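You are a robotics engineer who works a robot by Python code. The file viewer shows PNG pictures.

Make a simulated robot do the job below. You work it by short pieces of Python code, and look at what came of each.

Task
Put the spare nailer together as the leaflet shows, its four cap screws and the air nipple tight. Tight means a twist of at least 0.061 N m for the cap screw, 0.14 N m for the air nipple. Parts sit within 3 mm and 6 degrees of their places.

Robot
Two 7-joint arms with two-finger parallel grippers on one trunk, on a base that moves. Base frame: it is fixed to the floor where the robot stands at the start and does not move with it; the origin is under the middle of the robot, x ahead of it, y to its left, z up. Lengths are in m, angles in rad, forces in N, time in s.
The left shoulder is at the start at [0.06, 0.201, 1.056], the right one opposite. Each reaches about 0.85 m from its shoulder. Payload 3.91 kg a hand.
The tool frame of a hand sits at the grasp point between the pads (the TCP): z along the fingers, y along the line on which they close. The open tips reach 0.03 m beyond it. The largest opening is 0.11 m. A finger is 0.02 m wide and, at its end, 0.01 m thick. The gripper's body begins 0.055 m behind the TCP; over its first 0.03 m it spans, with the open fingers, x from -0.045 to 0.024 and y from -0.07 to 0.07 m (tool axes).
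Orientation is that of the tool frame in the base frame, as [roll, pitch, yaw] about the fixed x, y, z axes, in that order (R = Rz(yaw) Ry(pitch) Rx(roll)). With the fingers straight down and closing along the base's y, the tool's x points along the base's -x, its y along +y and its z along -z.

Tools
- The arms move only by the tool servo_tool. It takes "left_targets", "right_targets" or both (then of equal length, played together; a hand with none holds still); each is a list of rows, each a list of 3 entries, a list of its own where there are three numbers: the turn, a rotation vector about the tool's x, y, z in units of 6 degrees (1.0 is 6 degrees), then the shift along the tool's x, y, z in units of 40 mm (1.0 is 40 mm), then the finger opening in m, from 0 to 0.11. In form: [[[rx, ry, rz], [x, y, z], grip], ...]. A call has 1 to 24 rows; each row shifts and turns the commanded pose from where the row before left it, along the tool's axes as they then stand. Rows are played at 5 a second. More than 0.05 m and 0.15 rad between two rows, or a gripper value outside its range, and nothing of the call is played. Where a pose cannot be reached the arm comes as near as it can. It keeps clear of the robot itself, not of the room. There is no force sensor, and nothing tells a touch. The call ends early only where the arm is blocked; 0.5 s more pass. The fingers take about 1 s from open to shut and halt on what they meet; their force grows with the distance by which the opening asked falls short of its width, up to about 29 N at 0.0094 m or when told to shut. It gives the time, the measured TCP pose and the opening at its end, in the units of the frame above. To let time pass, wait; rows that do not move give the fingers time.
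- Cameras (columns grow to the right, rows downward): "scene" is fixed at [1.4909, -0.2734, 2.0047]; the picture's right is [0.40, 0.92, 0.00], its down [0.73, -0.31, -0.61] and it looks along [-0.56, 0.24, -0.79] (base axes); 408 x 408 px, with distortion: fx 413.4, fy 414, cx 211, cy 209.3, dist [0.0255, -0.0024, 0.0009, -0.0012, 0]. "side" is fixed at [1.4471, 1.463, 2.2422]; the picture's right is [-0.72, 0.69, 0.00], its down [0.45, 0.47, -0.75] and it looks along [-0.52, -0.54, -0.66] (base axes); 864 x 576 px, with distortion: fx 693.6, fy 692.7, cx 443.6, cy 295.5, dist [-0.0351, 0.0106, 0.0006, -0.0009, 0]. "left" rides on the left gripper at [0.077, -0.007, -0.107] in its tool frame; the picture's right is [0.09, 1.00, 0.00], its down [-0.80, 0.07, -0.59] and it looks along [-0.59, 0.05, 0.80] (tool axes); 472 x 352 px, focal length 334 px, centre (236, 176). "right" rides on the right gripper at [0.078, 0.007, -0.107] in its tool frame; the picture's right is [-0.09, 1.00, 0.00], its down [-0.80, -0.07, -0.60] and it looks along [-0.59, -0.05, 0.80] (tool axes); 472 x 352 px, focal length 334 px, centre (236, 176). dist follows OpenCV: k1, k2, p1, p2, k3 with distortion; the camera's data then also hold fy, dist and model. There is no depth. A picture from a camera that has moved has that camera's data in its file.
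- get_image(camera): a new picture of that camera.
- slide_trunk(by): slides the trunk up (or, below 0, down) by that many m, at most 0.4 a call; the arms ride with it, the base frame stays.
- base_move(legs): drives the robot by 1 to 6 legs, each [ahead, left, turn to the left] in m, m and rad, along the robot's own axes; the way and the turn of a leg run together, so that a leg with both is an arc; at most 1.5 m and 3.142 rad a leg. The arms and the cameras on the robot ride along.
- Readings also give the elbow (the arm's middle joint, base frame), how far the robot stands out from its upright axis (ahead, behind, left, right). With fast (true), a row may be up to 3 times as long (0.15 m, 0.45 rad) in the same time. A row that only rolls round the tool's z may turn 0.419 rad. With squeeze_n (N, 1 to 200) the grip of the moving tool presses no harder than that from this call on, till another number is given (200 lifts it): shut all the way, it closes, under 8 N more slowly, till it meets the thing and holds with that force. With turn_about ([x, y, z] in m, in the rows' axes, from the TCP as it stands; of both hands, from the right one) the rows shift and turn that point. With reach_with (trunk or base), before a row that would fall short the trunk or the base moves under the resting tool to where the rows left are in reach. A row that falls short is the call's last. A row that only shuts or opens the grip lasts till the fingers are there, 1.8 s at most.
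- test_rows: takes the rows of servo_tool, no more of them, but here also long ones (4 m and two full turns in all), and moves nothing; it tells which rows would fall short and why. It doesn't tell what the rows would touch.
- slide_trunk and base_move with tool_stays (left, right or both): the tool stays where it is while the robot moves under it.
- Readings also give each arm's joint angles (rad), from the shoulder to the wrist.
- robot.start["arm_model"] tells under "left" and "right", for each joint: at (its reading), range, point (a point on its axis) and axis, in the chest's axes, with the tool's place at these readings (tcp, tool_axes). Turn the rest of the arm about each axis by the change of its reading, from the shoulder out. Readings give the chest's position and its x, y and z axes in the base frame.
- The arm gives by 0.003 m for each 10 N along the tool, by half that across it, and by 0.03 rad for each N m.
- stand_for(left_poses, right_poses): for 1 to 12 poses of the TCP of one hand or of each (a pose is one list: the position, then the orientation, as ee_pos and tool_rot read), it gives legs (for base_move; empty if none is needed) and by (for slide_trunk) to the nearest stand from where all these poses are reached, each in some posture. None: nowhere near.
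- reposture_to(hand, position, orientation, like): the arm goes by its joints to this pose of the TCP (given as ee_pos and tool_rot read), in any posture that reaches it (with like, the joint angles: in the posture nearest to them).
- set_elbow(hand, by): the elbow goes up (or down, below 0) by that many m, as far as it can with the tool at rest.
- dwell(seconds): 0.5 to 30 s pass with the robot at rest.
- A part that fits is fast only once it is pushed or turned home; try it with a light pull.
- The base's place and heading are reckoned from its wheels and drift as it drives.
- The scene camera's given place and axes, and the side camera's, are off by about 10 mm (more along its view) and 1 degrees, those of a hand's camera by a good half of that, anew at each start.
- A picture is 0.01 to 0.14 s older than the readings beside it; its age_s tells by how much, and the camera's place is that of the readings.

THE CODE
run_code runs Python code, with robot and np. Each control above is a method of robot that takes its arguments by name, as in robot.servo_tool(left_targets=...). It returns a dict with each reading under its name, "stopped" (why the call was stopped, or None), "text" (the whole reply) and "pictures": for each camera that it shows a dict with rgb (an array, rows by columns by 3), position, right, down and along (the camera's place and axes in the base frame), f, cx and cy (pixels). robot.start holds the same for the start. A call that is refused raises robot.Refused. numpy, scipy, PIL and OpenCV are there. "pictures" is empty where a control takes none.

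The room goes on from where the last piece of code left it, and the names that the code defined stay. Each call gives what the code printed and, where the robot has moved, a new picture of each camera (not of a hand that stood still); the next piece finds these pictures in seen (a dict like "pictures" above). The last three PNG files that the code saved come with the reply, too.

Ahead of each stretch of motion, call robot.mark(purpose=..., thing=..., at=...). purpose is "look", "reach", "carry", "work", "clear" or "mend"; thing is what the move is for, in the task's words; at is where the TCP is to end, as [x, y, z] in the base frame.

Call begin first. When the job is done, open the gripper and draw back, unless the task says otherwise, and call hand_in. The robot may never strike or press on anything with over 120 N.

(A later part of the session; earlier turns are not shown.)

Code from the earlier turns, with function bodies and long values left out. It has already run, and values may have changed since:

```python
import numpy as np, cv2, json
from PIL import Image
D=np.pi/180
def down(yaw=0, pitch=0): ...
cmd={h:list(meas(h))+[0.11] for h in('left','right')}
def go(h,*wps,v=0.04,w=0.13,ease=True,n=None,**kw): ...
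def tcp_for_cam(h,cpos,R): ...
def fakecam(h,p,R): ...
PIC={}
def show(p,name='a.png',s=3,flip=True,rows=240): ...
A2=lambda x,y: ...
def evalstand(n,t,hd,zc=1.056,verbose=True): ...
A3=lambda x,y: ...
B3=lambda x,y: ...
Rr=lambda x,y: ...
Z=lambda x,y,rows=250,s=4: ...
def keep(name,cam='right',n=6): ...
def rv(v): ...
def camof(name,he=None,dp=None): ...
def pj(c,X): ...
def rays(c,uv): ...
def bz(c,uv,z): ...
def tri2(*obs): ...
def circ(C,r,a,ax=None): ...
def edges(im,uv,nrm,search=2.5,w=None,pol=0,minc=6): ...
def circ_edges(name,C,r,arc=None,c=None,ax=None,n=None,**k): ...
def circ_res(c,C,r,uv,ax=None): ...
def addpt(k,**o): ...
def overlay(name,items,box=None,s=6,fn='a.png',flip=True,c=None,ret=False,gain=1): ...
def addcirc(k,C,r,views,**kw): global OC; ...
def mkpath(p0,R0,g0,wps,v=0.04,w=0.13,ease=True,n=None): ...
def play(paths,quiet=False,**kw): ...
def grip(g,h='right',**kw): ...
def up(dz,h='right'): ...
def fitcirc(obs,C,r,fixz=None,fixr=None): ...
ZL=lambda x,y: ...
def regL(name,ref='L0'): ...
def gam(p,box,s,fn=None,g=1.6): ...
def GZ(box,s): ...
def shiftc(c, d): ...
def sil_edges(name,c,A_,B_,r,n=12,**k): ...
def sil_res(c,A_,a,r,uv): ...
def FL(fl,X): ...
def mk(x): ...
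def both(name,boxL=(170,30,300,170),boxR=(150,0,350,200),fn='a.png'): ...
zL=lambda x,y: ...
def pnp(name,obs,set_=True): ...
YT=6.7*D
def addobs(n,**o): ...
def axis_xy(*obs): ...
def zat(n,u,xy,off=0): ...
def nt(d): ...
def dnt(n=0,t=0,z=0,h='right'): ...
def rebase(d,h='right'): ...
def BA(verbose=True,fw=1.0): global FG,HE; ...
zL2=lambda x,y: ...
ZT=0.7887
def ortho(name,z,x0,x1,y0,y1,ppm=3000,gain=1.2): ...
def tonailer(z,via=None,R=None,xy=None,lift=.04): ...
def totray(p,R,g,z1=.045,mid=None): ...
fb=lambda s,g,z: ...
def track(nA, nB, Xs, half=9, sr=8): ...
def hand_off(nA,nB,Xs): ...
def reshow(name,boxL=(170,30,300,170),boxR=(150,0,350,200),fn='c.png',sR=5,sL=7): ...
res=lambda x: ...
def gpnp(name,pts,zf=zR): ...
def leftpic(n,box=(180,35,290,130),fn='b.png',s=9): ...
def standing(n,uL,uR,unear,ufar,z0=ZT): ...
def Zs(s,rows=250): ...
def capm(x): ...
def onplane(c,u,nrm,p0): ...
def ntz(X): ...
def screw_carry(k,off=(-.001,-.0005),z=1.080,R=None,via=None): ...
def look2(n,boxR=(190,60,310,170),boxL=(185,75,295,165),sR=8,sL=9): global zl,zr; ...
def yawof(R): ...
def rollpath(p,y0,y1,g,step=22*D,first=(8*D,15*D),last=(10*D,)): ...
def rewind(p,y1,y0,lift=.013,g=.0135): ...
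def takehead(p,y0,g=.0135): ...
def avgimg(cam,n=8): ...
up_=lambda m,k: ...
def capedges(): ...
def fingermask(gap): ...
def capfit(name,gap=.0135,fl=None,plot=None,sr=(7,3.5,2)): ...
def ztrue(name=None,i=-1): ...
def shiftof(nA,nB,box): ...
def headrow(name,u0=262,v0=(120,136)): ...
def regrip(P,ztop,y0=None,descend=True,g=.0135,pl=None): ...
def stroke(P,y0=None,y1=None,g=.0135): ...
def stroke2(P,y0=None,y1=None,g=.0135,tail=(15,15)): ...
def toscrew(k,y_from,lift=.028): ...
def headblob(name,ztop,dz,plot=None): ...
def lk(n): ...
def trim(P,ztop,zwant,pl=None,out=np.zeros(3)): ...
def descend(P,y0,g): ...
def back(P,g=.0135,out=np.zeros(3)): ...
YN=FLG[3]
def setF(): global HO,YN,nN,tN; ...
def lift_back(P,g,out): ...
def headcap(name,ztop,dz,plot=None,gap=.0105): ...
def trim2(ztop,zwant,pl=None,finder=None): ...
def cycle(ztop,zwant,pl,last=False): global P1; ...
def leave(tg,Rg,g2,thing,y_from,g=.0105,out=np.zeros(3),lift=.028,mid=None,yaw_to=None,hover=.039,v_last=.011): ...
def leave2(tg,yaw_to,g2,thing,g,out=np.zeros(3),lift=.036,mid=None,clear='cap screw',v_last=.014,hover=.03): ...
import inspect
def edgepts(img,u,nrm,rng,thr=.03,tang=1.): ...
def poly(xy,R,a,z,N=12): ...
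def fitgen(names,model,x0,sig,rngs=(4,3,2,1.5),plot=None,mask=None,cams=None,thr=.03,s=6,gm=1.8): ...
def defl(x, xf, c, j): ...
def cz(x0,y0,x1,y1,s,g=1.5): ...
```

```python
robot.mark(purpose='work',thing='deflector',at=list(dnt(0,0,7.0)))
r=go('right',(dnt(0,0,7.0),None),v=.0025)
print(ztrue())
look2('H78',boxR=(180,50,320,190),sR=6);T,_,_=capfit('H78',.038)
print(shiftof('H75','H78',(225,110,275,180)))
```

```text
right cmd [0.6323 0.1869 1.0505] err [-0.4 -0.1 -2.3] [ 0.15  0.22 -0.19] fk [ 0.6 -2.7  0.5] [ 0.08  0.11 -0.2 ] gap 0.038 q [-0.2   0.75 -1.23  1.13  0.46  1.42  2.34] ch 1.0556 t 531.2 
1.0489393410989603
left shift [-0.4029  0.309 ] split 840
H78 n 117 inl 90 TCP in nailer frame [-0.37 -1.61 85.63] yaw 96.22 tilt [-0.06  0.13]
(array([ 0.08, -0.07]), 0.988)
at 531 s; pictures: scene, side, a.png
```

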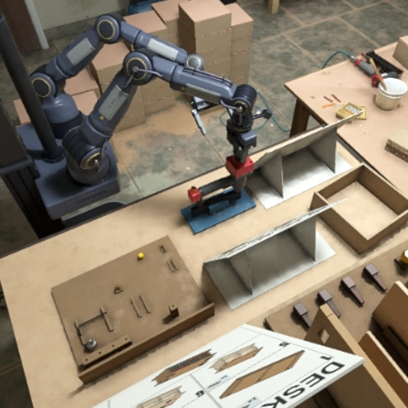

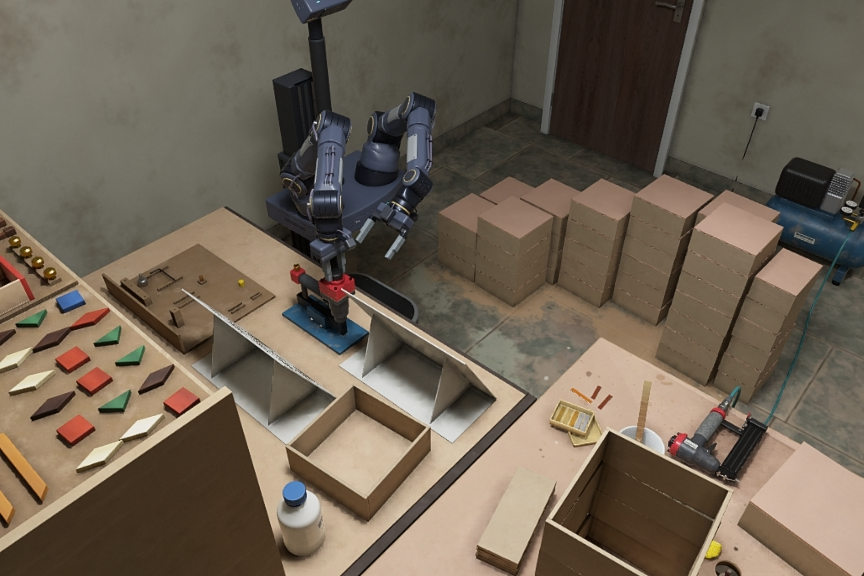

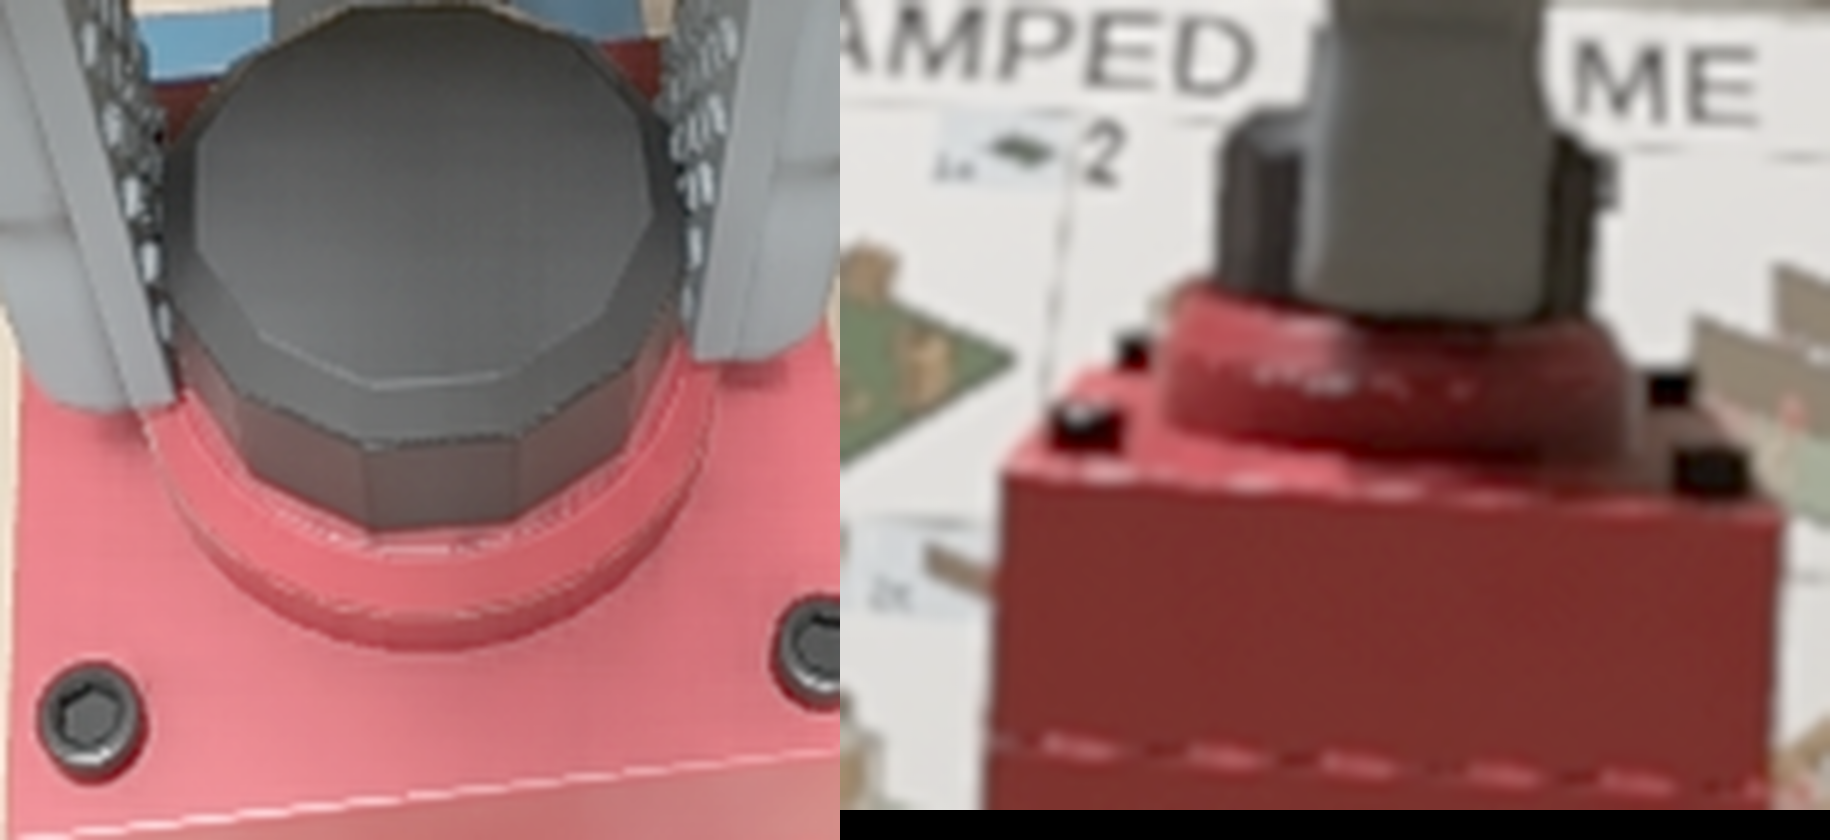

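```python
def views(X,half,fn,k=12,vmax=225,sz=420,names=None):
    L=[]
    for n,p in PIC.items():
        if p.get('cam')!='right' or 'cmd' not in p or (names and n not in names): continue
        try: c=camof(n)
        except Exception as e: continue
        Xc=(X-c[0])@c[1].T
        if Xc[2]<=0: continue
        u=pj(c,X)[0]
        if 12<u[0]<460 and 12<u[1]<vmax: L.append((round(float(Xc[2]),3),n,np.round(u)))
    L.sort(key=lambda a:a[0]);print([(d,n,tuple(map(int,u))) for d,n,u in L[:24]])
    ims=[]
    for d,n,u in L[:k]:
        h=int(334*half/d);x,y=int(u[0]),int(u[1]);im=np.pad(PIC[n]['rgb'],((150,150),(150,150),(0,0)))[y+150-h:y+150+h,x+150-h:x+150+h]
        im=(255*(im/255.)**(1/1.6)).astype(np.uint8)
        im=np.ascontiguousarray(cv2.resize(im,(sz,sz),interpolation=cv2.INTER_LANCZOS4)[::-1,::-1]);cv2.putText(im,n,(5,25),0,.9,(255,255,0),2);ims.append(im)
    while len(ims)%4: ims.append(np.zeros((sz,sz,3),np.uint8))
    Image.fromarray(np.vstack([np.hstack(ims[i*4:i*4+4]) for i in range(len(ims)//4)])).save(fn)
views(np.array([.8145,-.322,.803]),.028,'a.png')
views(np.array([.650,.016,.957]),.035,'b.png',vmax=240)
views(np.array([.963,-.437,.812]),.04,'c.png')
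```

```text
[(0.133, 'O5', (113, 112)), (0.135, 'O2', (122, 104)), (0.135, 'O4', (112, 107)), (0.148, 'O3', (130, 94)), (0.148, 'M2', (68, 155)), (0.148, 'M3', (68, 155)), (0.152, 'O1', (129, 87)), (0.171, 'M1', (75, 138)), (0.19, 'G1', (401, 210)), (0.231, 'C1', (173, 178)), (0.307, 'T2', (171, 67)), (0.425, 'T1', (203, 106))]
[(0.245, 'A2', (408, 214)), (0.245, 'A6', (408, 214)), (0.247, 'A1', (406, 211)), (0.248, 'H52', (408, 212)), (0.248, 'A5', (406, 210)), (0.248, 'R8', (405, 209)), (0.248, 'H55', (405, 209)), (0.249, 'R4', (405, 208)), (0.249, 'R5', (405, 209)), (0.249, 'R6', (404, 209)), (0.249, 'R7', (403, 209)), (0.25, 'A0', (404, 208)), (0.25, 'A3', (404, 207)), (0.25, 'A4', (404, 207)), (0.258, 'H54', (399, 199)), (0.259, 'H53', (401, 201)), (0.261, 'R17', (366, 235)), (0.262, 'H60', (368, 236)), (0.262, 'R11', (366, 233)), (0.262, 'R13', (366, 234)), (0.262, 'R15', (367, 234)), (0.262, 'H67', (458, 238)), (0.262, 'R23', (460, 236)), (0.262, 'R27', (460, 237))]
[(0.134, 'U1', (33, 67)), (0.15, 'W8', (313, 40)), (0.151, 'W9', (313, 45)), (0.152, 'W6', (222, 46)), (0.152, 'W7', (224, 49)), (0.152, 'W10', (313, 48)), (0.155, 'W4', (134, 53)), (0.155, 'W5', (132, 53)), (0.157, 'W3', (50, 60)), (0.158, 'W2', (54, 64)), (0.181, 'W1', (72, 45)), (0.39, 'T2', (93, 201)), (0.511, 'T1', (143, 205))]
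at 531 s; pictures: a.png, b.png, c.png
```

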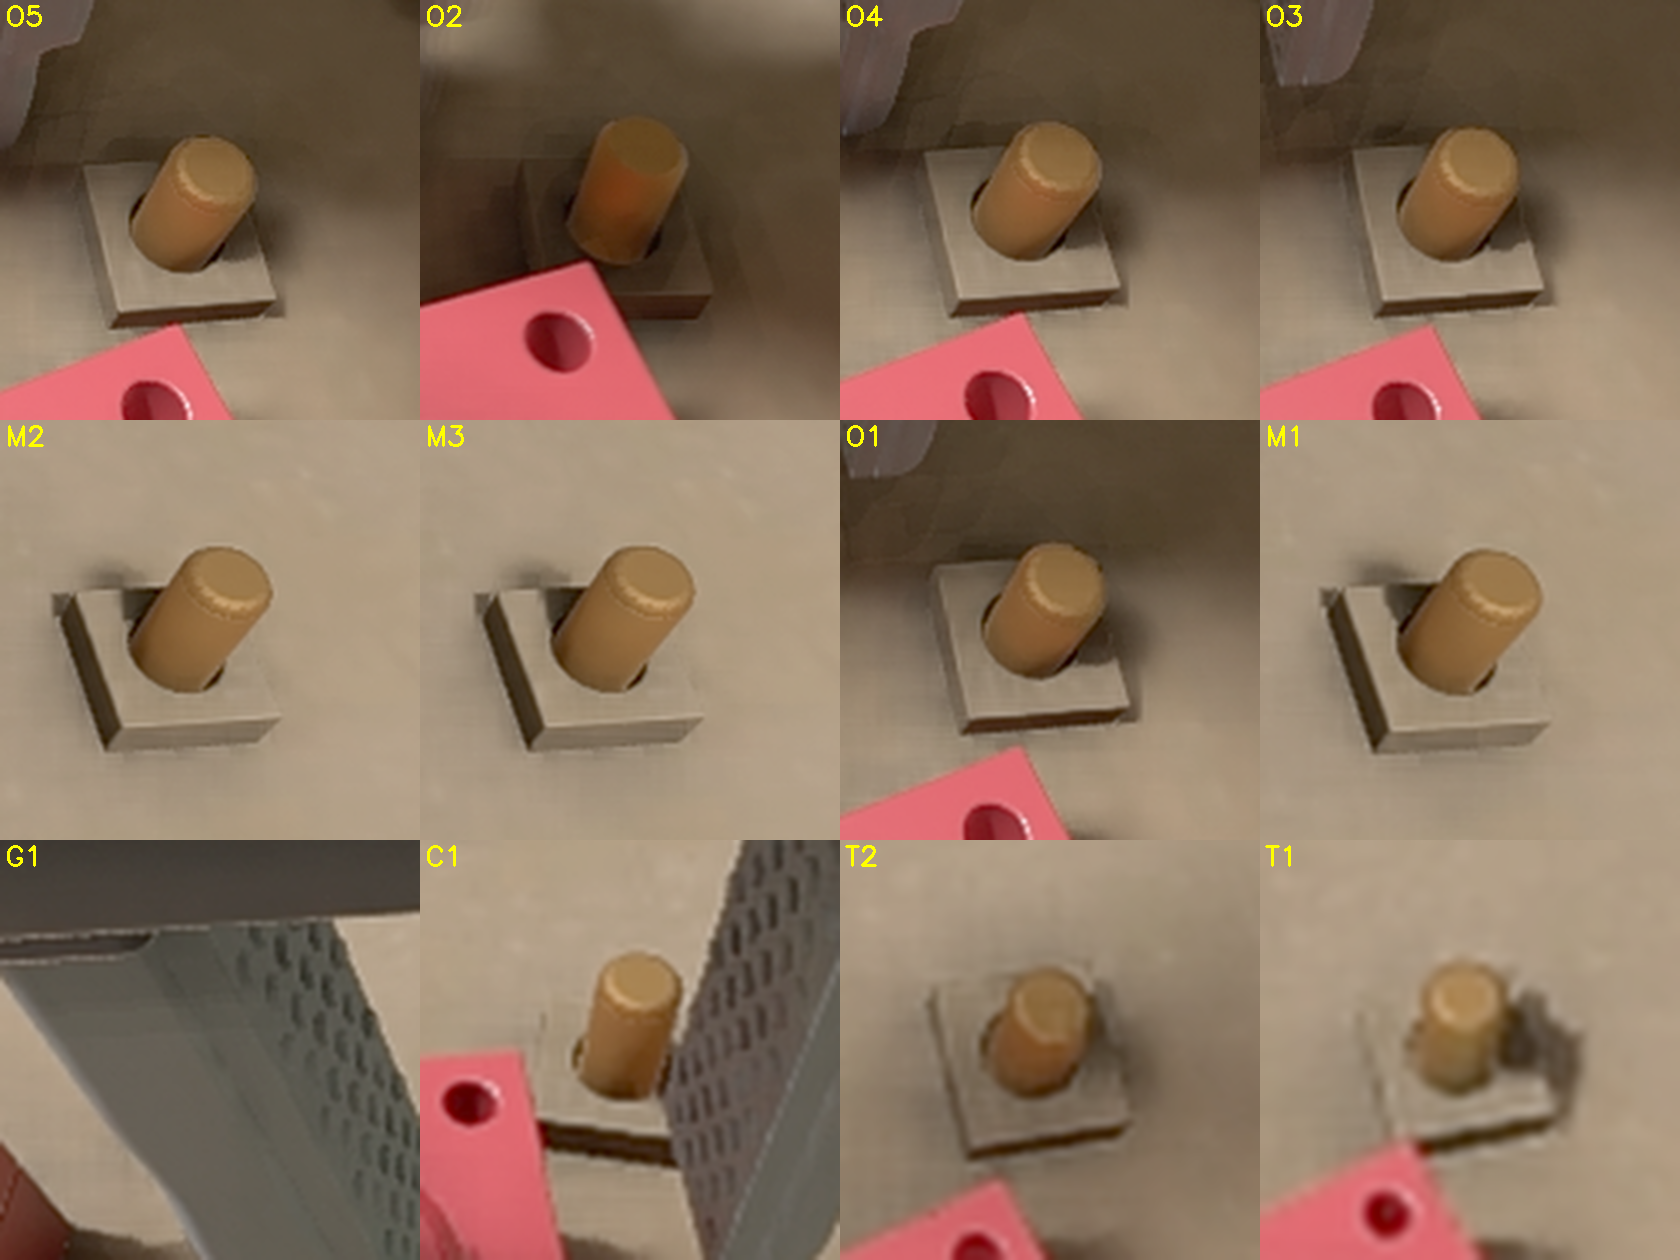

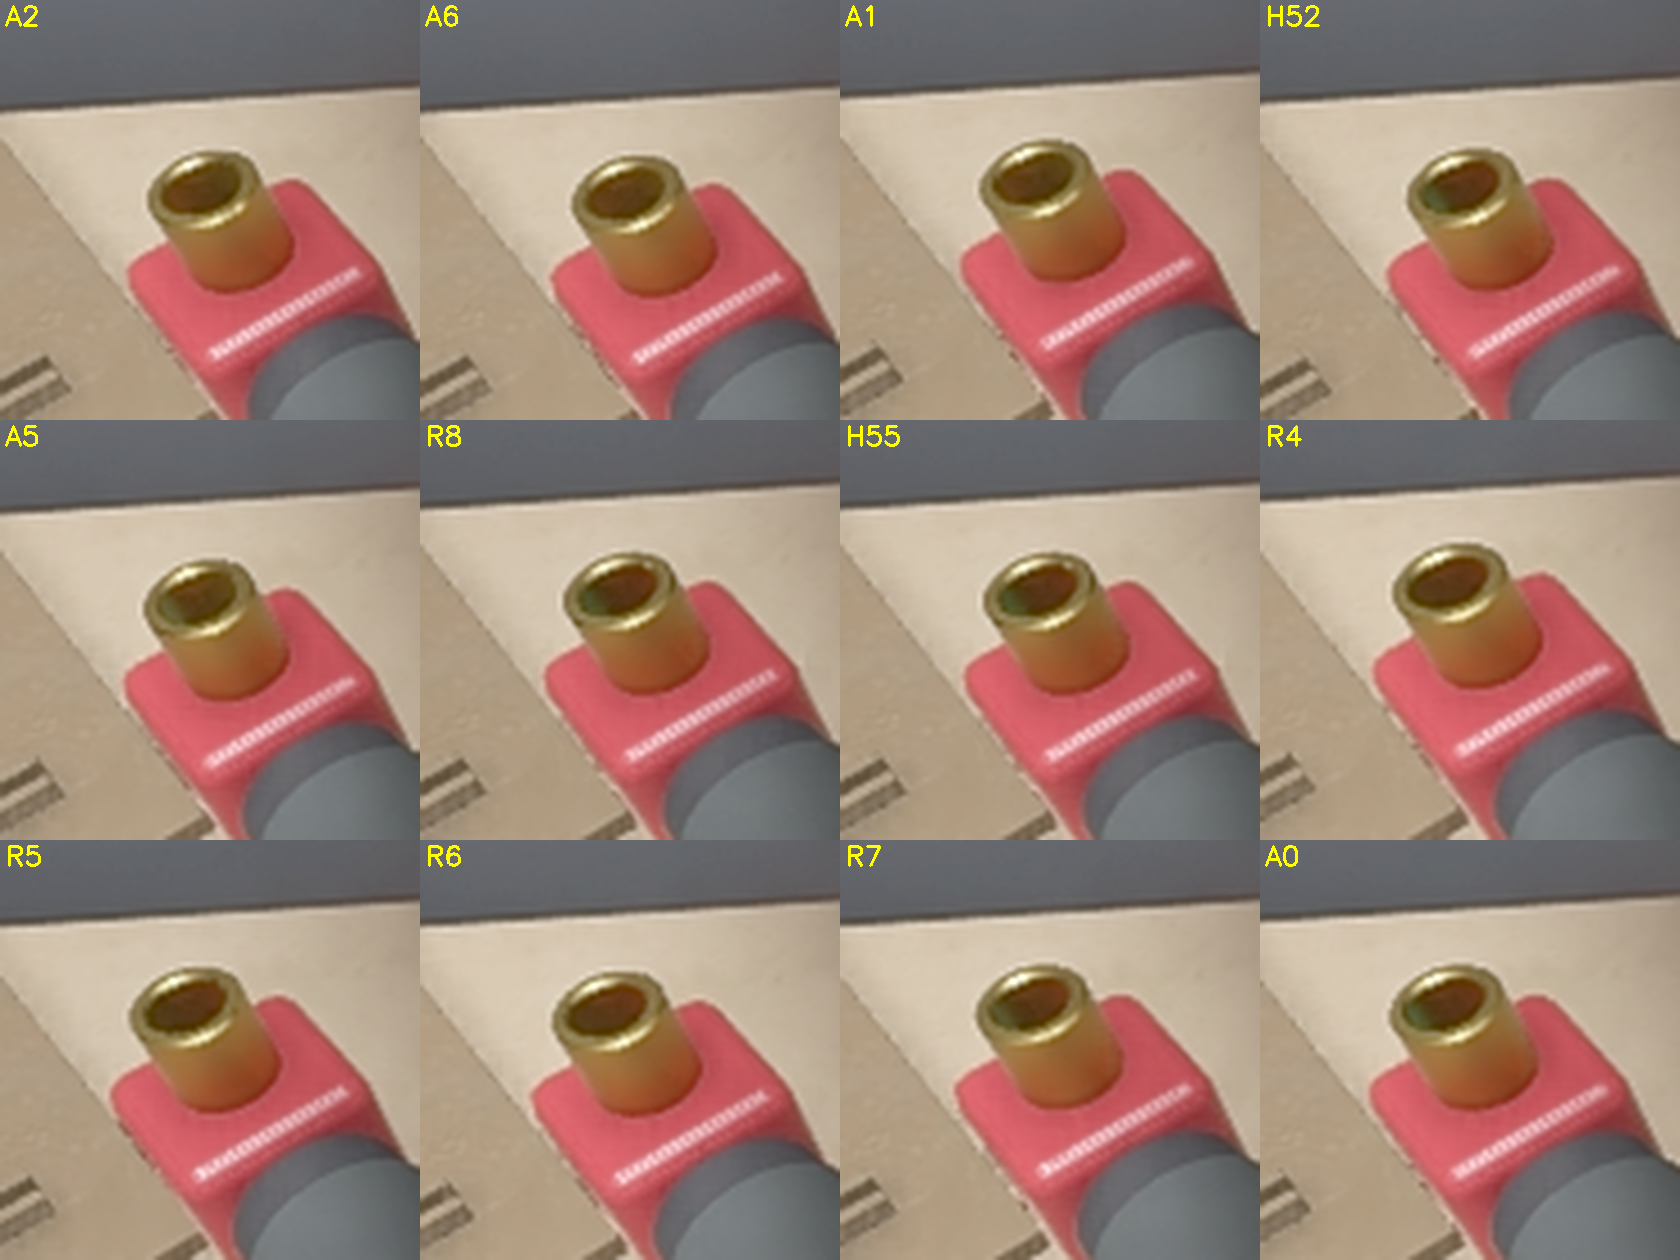

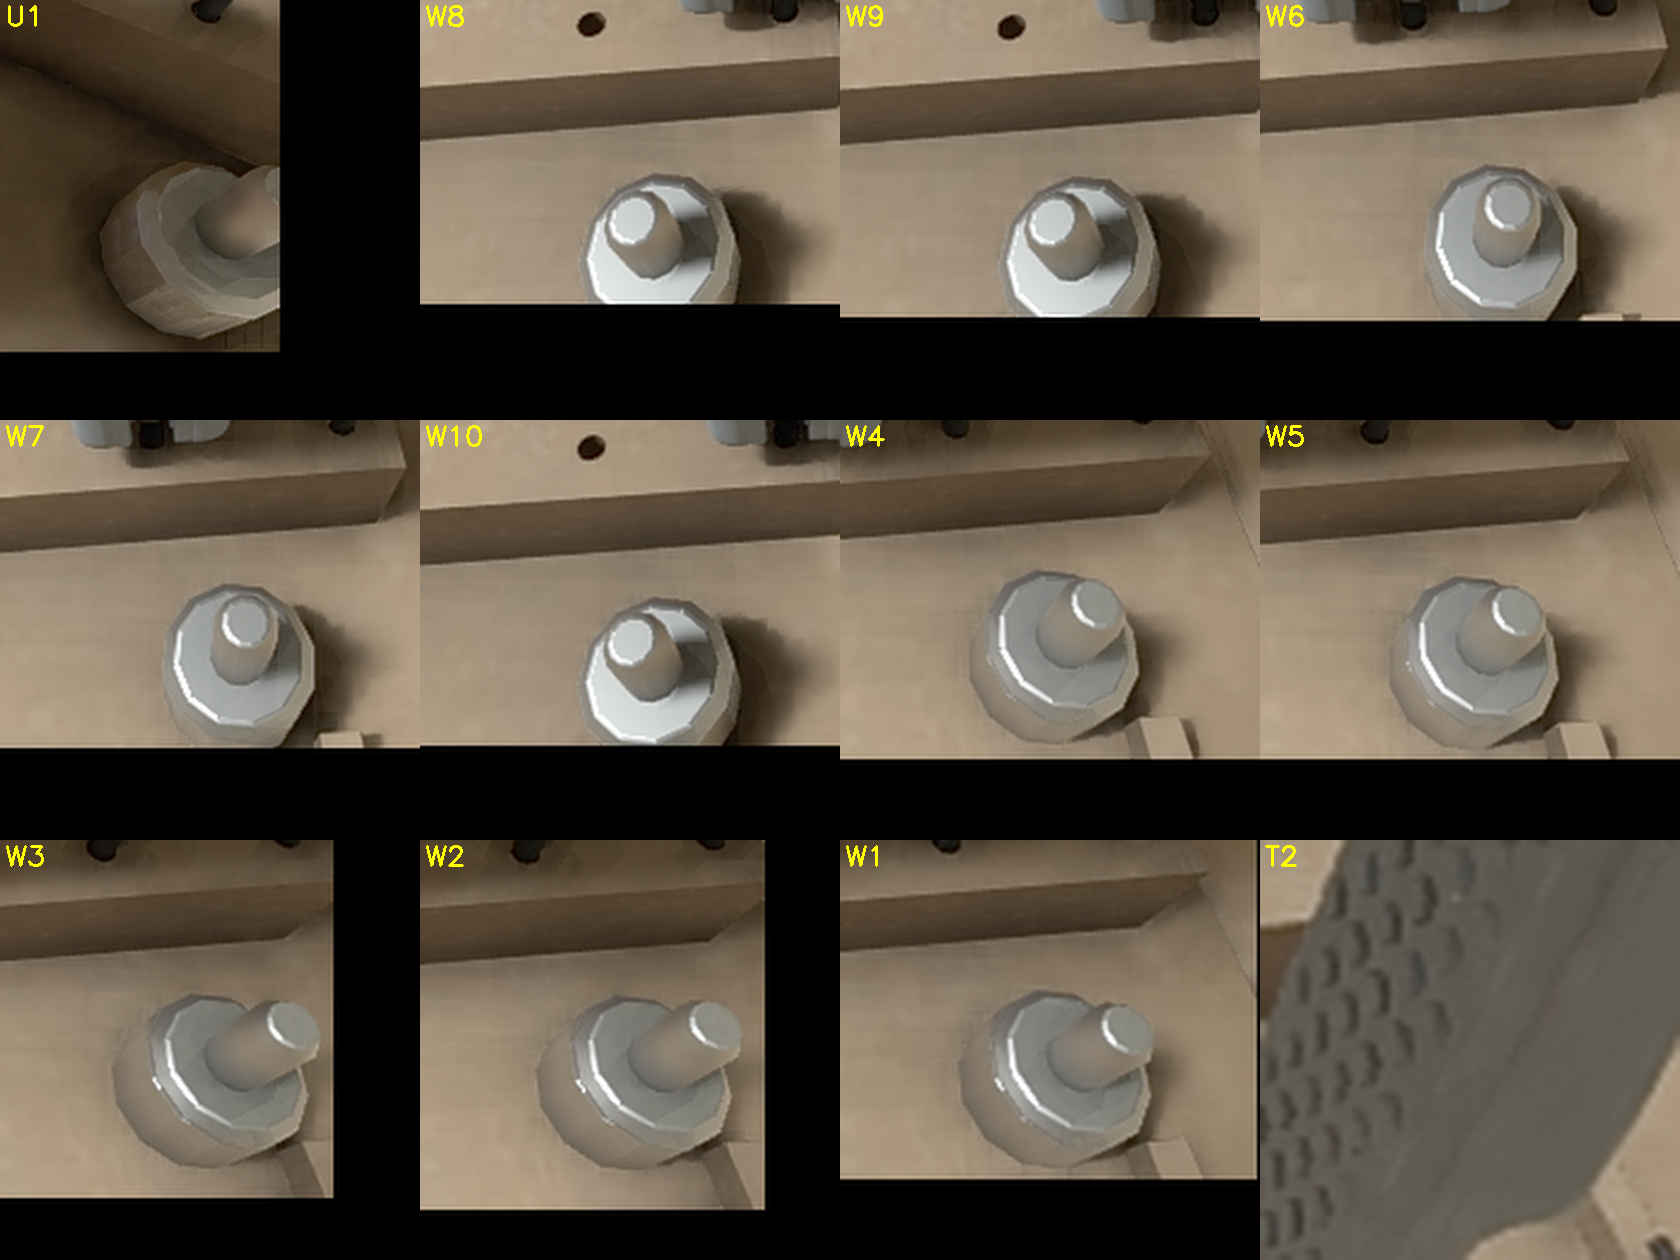

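```python
def arc(xy,R,z,a0,a1,n):
    an=np.linspace(a0,a1,n+1);P=np.c_[xy[0]+R*np.cos(an),xy[1]+R*np.sin(an),np.full(n+1,z)];return [(P[i],P[i+1]) for i in range(n)]
def tang(xy,R,c):
    v=c[0][:2]-np.array(xy[:2]);return np.arctan2(v[1],v[0]),np.arccos(R/np.linalg.norm(v))
def sides(xy,R,z0,z1,c):
    a,b=tang(xy,R,c);return [(np.r_[xy[0]+R*np.cos(a+s*b),xy[1]+R*np.sin(a+s*b),z0],np.r_[xy[0]+R*np.cos(a+s*b),xy[1]+R*np.sin(a+s*b),z1]) for s in(-1,1)]
def fararc(xy,R,z,c,m=.25,n=10):
    a,b=tang(xy,R,c);return arc(xy,R,z,a+b+m,a+2*np.pi-b-m,n)
def neararc(xy,R,z,c,m=.2,n=8):
    a,b=tang(xy,R,c);return arc(xy,R,z,a-b+m,a+b-m,n)
def filt(x,xf,c,j):
    R,z1,hs,zs,rh,dx,dy=x[:7];sxy=x[7+2*j:9+2*j];xy=sxy+[dx,dy]
    S=sides(xy,R,zs+.003,z1-.001,c)+fararc(xy,R-.0003,z1-.0003,c)+neararc(sxy,rh,zs,c)
    T=poly(sxy,hs*2**.5,YT+np.pi/4,zs,4);B=poly(sxy,hs*2**.5,YT+np.pi/4,ZT,4)
    for k in range(4):
        an=YT+np.pi/2*(k+1);v=c[0][:2]-xf[7+2*j:9+2*j]
        if v@[np.cos(an),np.sin(an)]>.02: S+=[(T[k],T[k+1]),(B[k],B[k+1])]
    return S
print(YT/D)
x=fitgen(['M2','M1','O1'],filt,[.0055,.814,.0115,.795,.0063,0,0]+[.8145,-.322]*3,[.001,.003,.002,.002,.001,.0005,.0005]+[.003]*6,plot='a.png',rngs=(5,4,3,2,1.5));print(np.round(x,4))
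XF=x
# port: rim centre in several pictures
def port(x,xf,c,j):
    R,z1,z0=x[:3];xy=x[3+2*j:5+2*j]
    return sides(xy,R,z0+.001,z1-.001,c)+fararc(xy,R-.0002,z1-.0002,c)+neararc(xy,R,z0,c)
x=fitgen(['A2','R17','H52'],port,[.009,.965,.949]+[.650,.016]*3,[.002,.002,.003]+[.004]*6,plot='b.png',rngs=(4,3,2,1.5));print(np.round(x,4))
Image.fromarray(gam(PIC['LH78'],(0,20,80,90),16)).save('c.png')
```

```text
6.7
n 343 inl 323
[ 0.0056  0.8148  0.0112  0.7958  0.0067  0.001   0.0009  0.8159 -0.3229  0.8143 -0.3226  0.8149 -0.3223]
n 85 inl 79
[0.0084 0.9648 0.9476 0.6492 0.0192 0.6509 0.0135 0.6492 0.0188]
at 531 s; pictures: a.png, b.png, c.png
```

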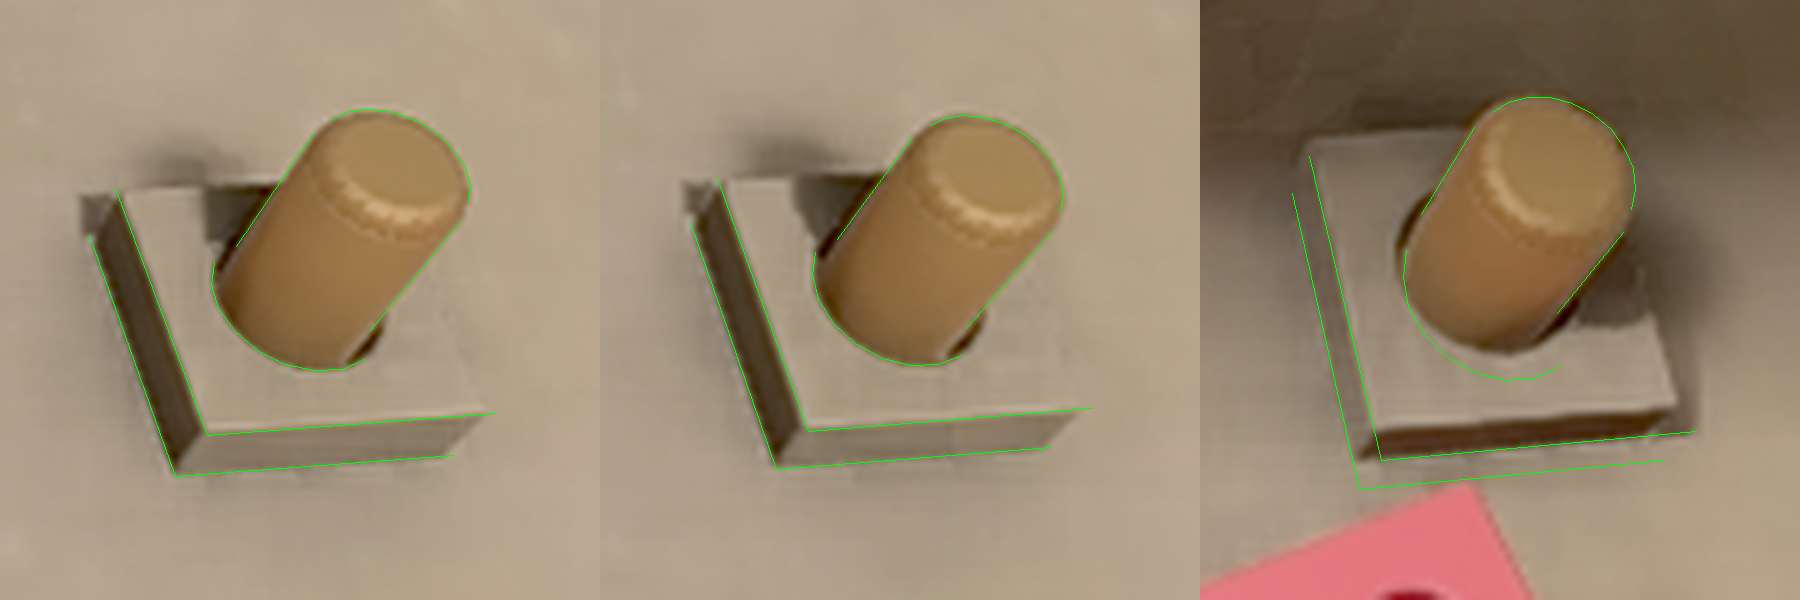

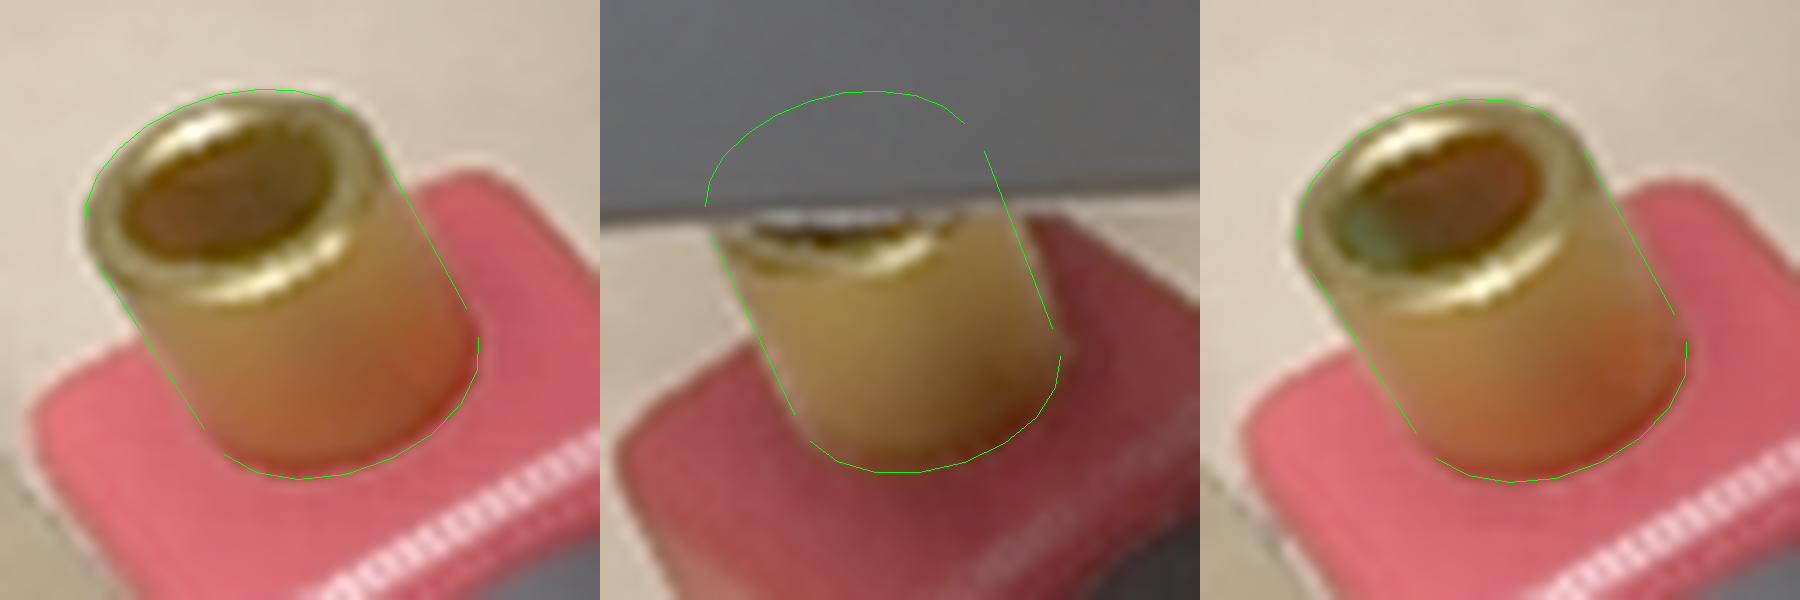

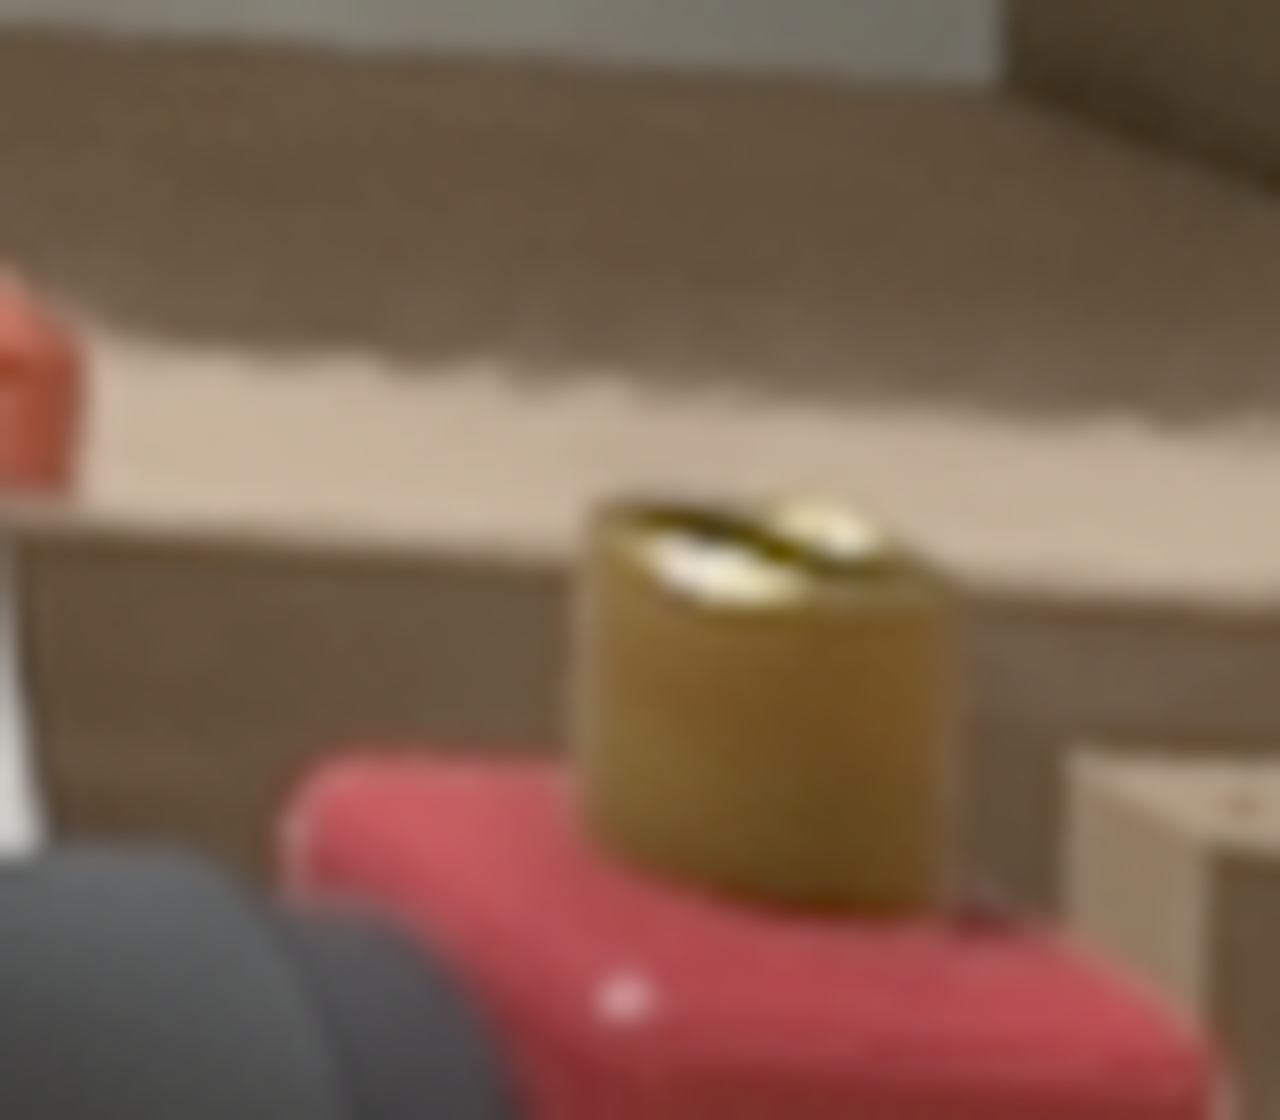

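```python
PSI_=yawof(cmd['right'][1])
YF=15*D
r=leave2([0.8160,-0.3218,0.852],YF,.024,'filter',.05,lift=.03,mid=[([0.68,0.05,1.07],.3),([0.775,-0.23,0.97],.85)],clear='deflector',hover=.03)
look2('F1',boxR=(200,70,300,170),sR=8)
zt=ztrue();print(zt)
x=fitgen(['F1'],filt,[.0056,.8148,.0112,.7958,.0067,0.0005,0.0005,.8155,-.3225],[.0002,.001,.0005,.0005,.0003,.001,.001,.003,.003],plot='b.png',rngs=(5,4,3,2,1.5),cams=[camof('F1',dp=np.r_[0,0,zt-cmd['right'][0][2],0,0,0])]);print(np.round(x,4),x[7:9]+x[5:7])
```

```text
right cmd [ 0.816  -0.3218  0.852 ] err [-0.2  0.4 -1.3] [0.13 0.09 0.1 ] fk [-0.   0.1 -0.8] [0.33 0.04 0.2 ] gap 0.0241 q [-0.64 -0.52 -2.23  1.82 -0.56  0.69  0.08] ch 1.0564 t 536.5 
left shift [-0.2045  0.181 ] split 800
0.8507185657832679
n 65 inl 63
[ 0.0056  0.8145  0.0103  0.7952  0.0058 -0.     -0.0007  0.8148 -0.3206] [ 0.8147 -0.3213]
at 537 s; pictures: scene, right, side, a.png, b.png
```

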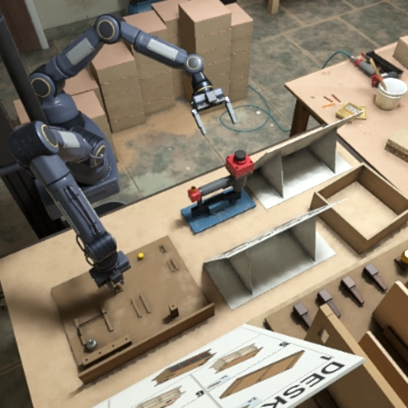

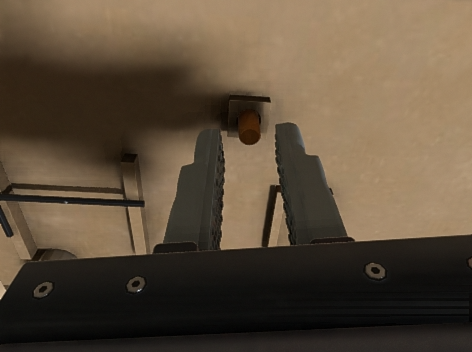

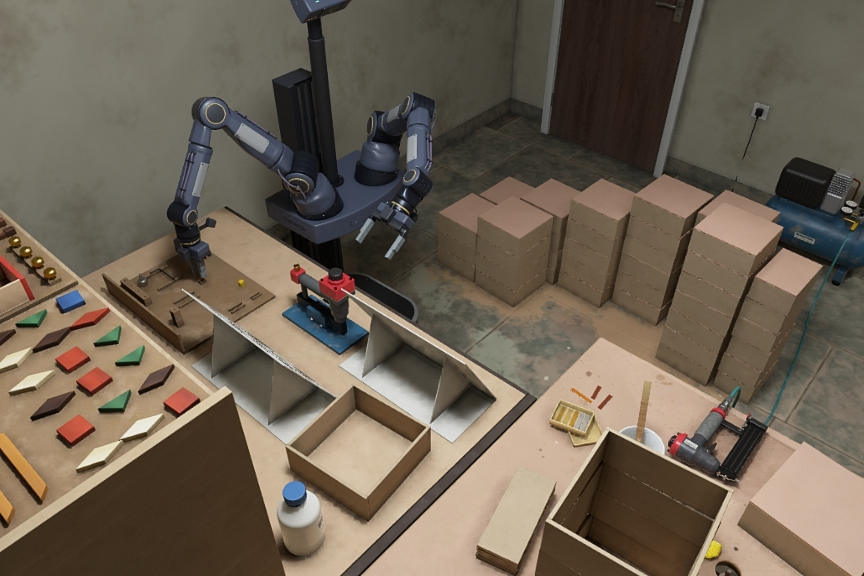

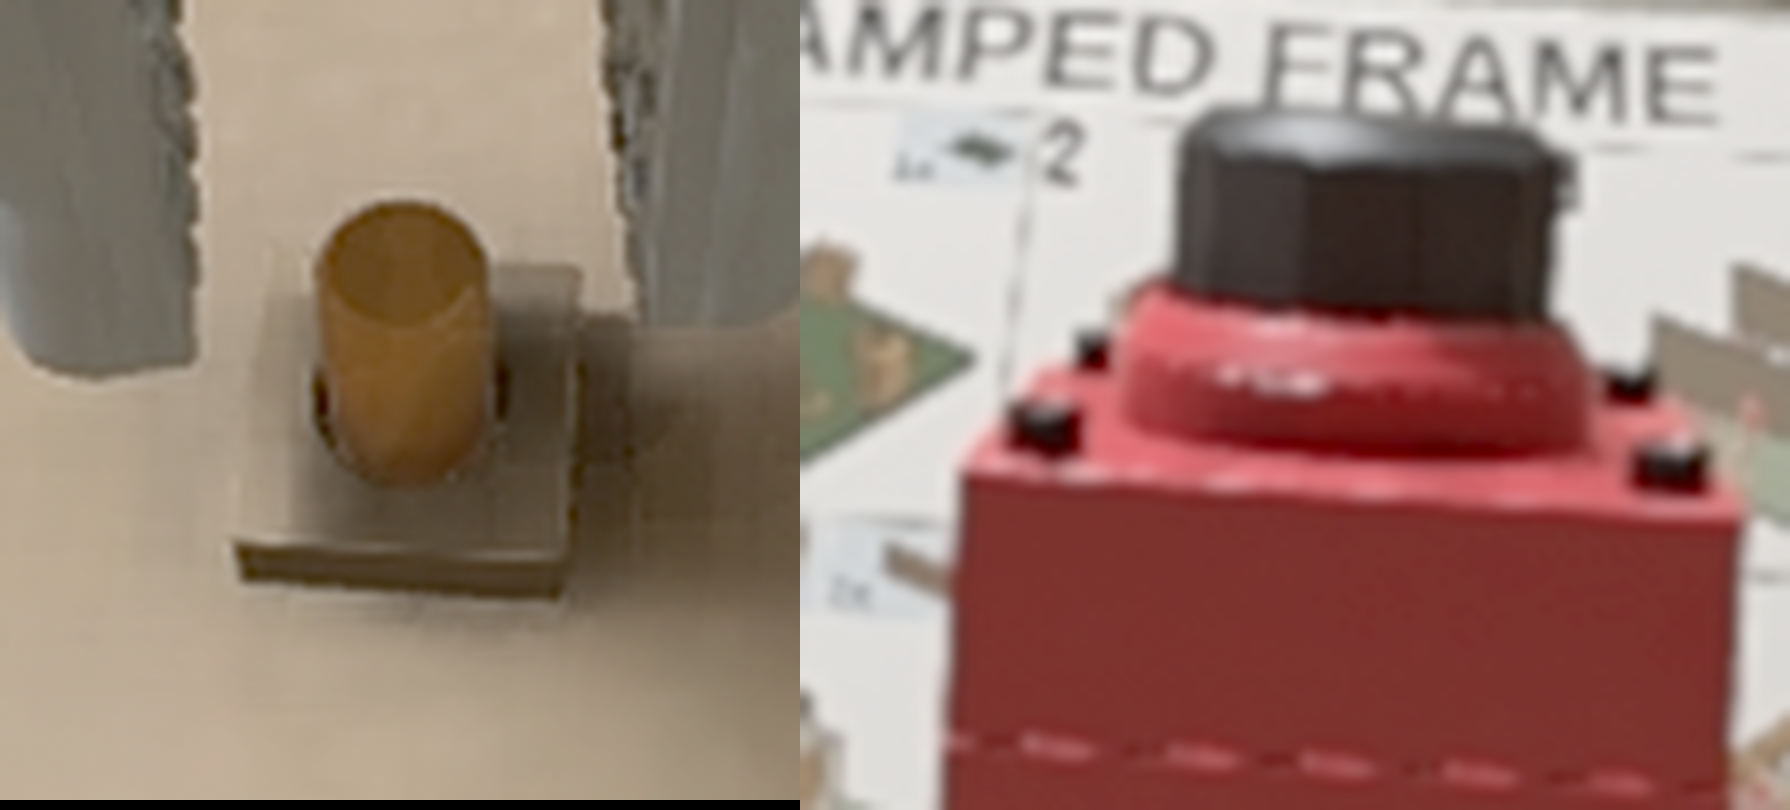

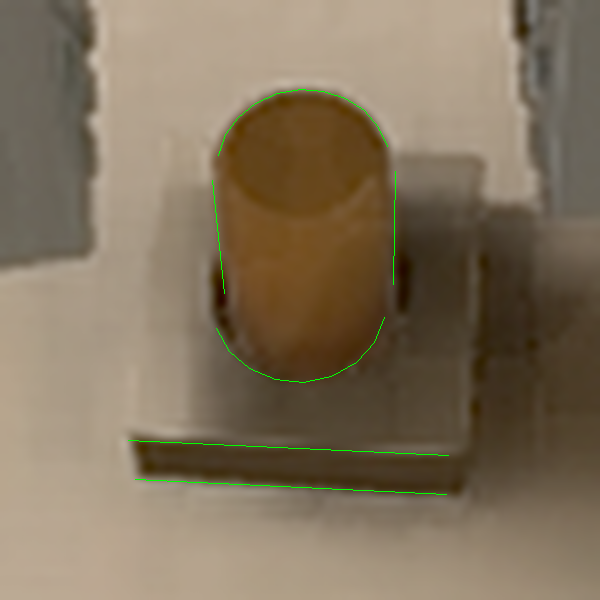

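```python
def filt2(x,xf,c,j):
    R,z1,hs,zs,rh,dx,dy=x[:7];sxy=x[7+2*j:9+2*j];xy=sxy+[dx,dy]
    S=sides(xy,R,zs+.005,z1-.001,c)+fararc(xy,R-.0003,z1-.0003,c)+neararc(sxy,rh,zs,c,m=-.15)
    T=poly(sxy,hs*2**.5,YT+np.pi/4,zs,4);B=poly(sxy,hs*2**.5,YT+np.pi/4,ZT,4)
    for k in range(4):
        an=YT+np.pi/2*(k+1);v=c[0][:2]-xf[7+2*j:9+2*j]
        if v@[np.cos(an),np.sin(an)]>.02: S+=[(T[k],T[k+1]),(B[k],B[k+1])]
    return S
names=['M2','F1','O3'];cams=[camof('M2'),camof('F1',dp=np.r_[0,0,-.0013,0,0,0]),camof('O3')]
x=fitgen(names,filt2,[.0055,.8145,.0108,.7955,.0065,0,0,.8159,-.3225,.8153,-.3214,.8165,-.3223],[.001,.003,.002,.002,.001,.0004,.0004]+[.003]*6,plot='a.png',rngs=(3,2.5,2,1.5,1.2),cams=cams);print(np.round(x,4))
```

```text
n 299 inl 259
[ 0.0056  0.8134  0.011   0.7956  0.0065 -0.     -0.0002  0.816  -0.3227  0.8154 -0.3208  0.8165 -0.3224]
at 537 s; pictures: a.png
```

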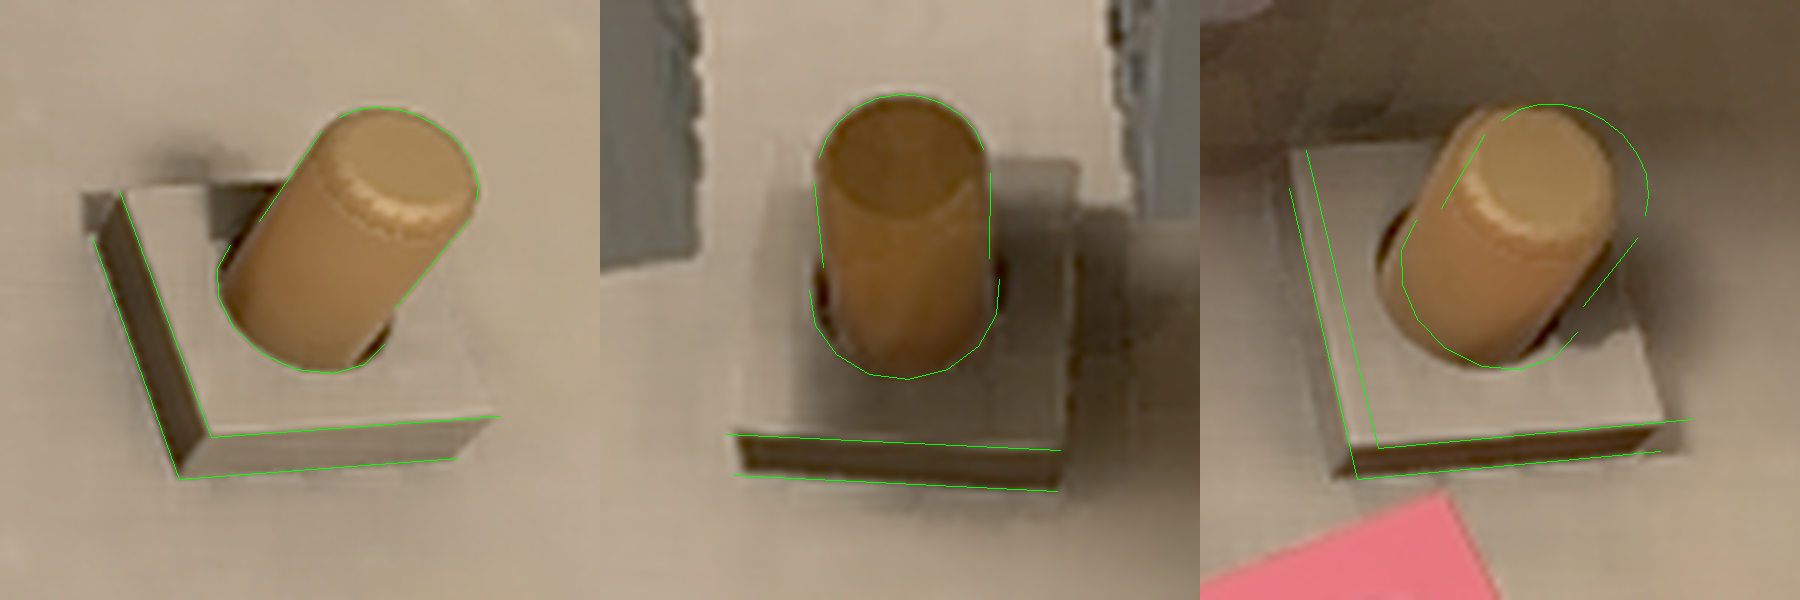

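```python
robot.mark(purpose='reach',thing='filter',at=[0.8154,-0.3211,0.8378])
r=go('right',([0.8154,-0.3211,0.8378],None,.02),v=.006,quiet=True)
r=grip(0.,squeeze_n=15);ZG=ztrue();print(ZG)
keep('F2',n=8);Image.fromarray(np.hstack([gam(PIC['F1'],(215,90,285,170),11,g=1.9),gam(PIC['F2'],(215,90,285,170),11,g=1.9)])).save('a.png')
```

```text
right cmd [ 0.8154 -0.3211  0.8378] err [-0.3  0.3 -0.6] [-0.05  0.28  0.1 ] fk [0.  0.3 0. ] [-0.02  0.18  0.18] gap 0.0104 q [-0.65 -0.57 -2.22  1.82 -0.65  0.68  0.15] ch 1.0564 t 538.9 
0.8372600523265046
at 539 s; pictures: scene, right, side, a.png
```

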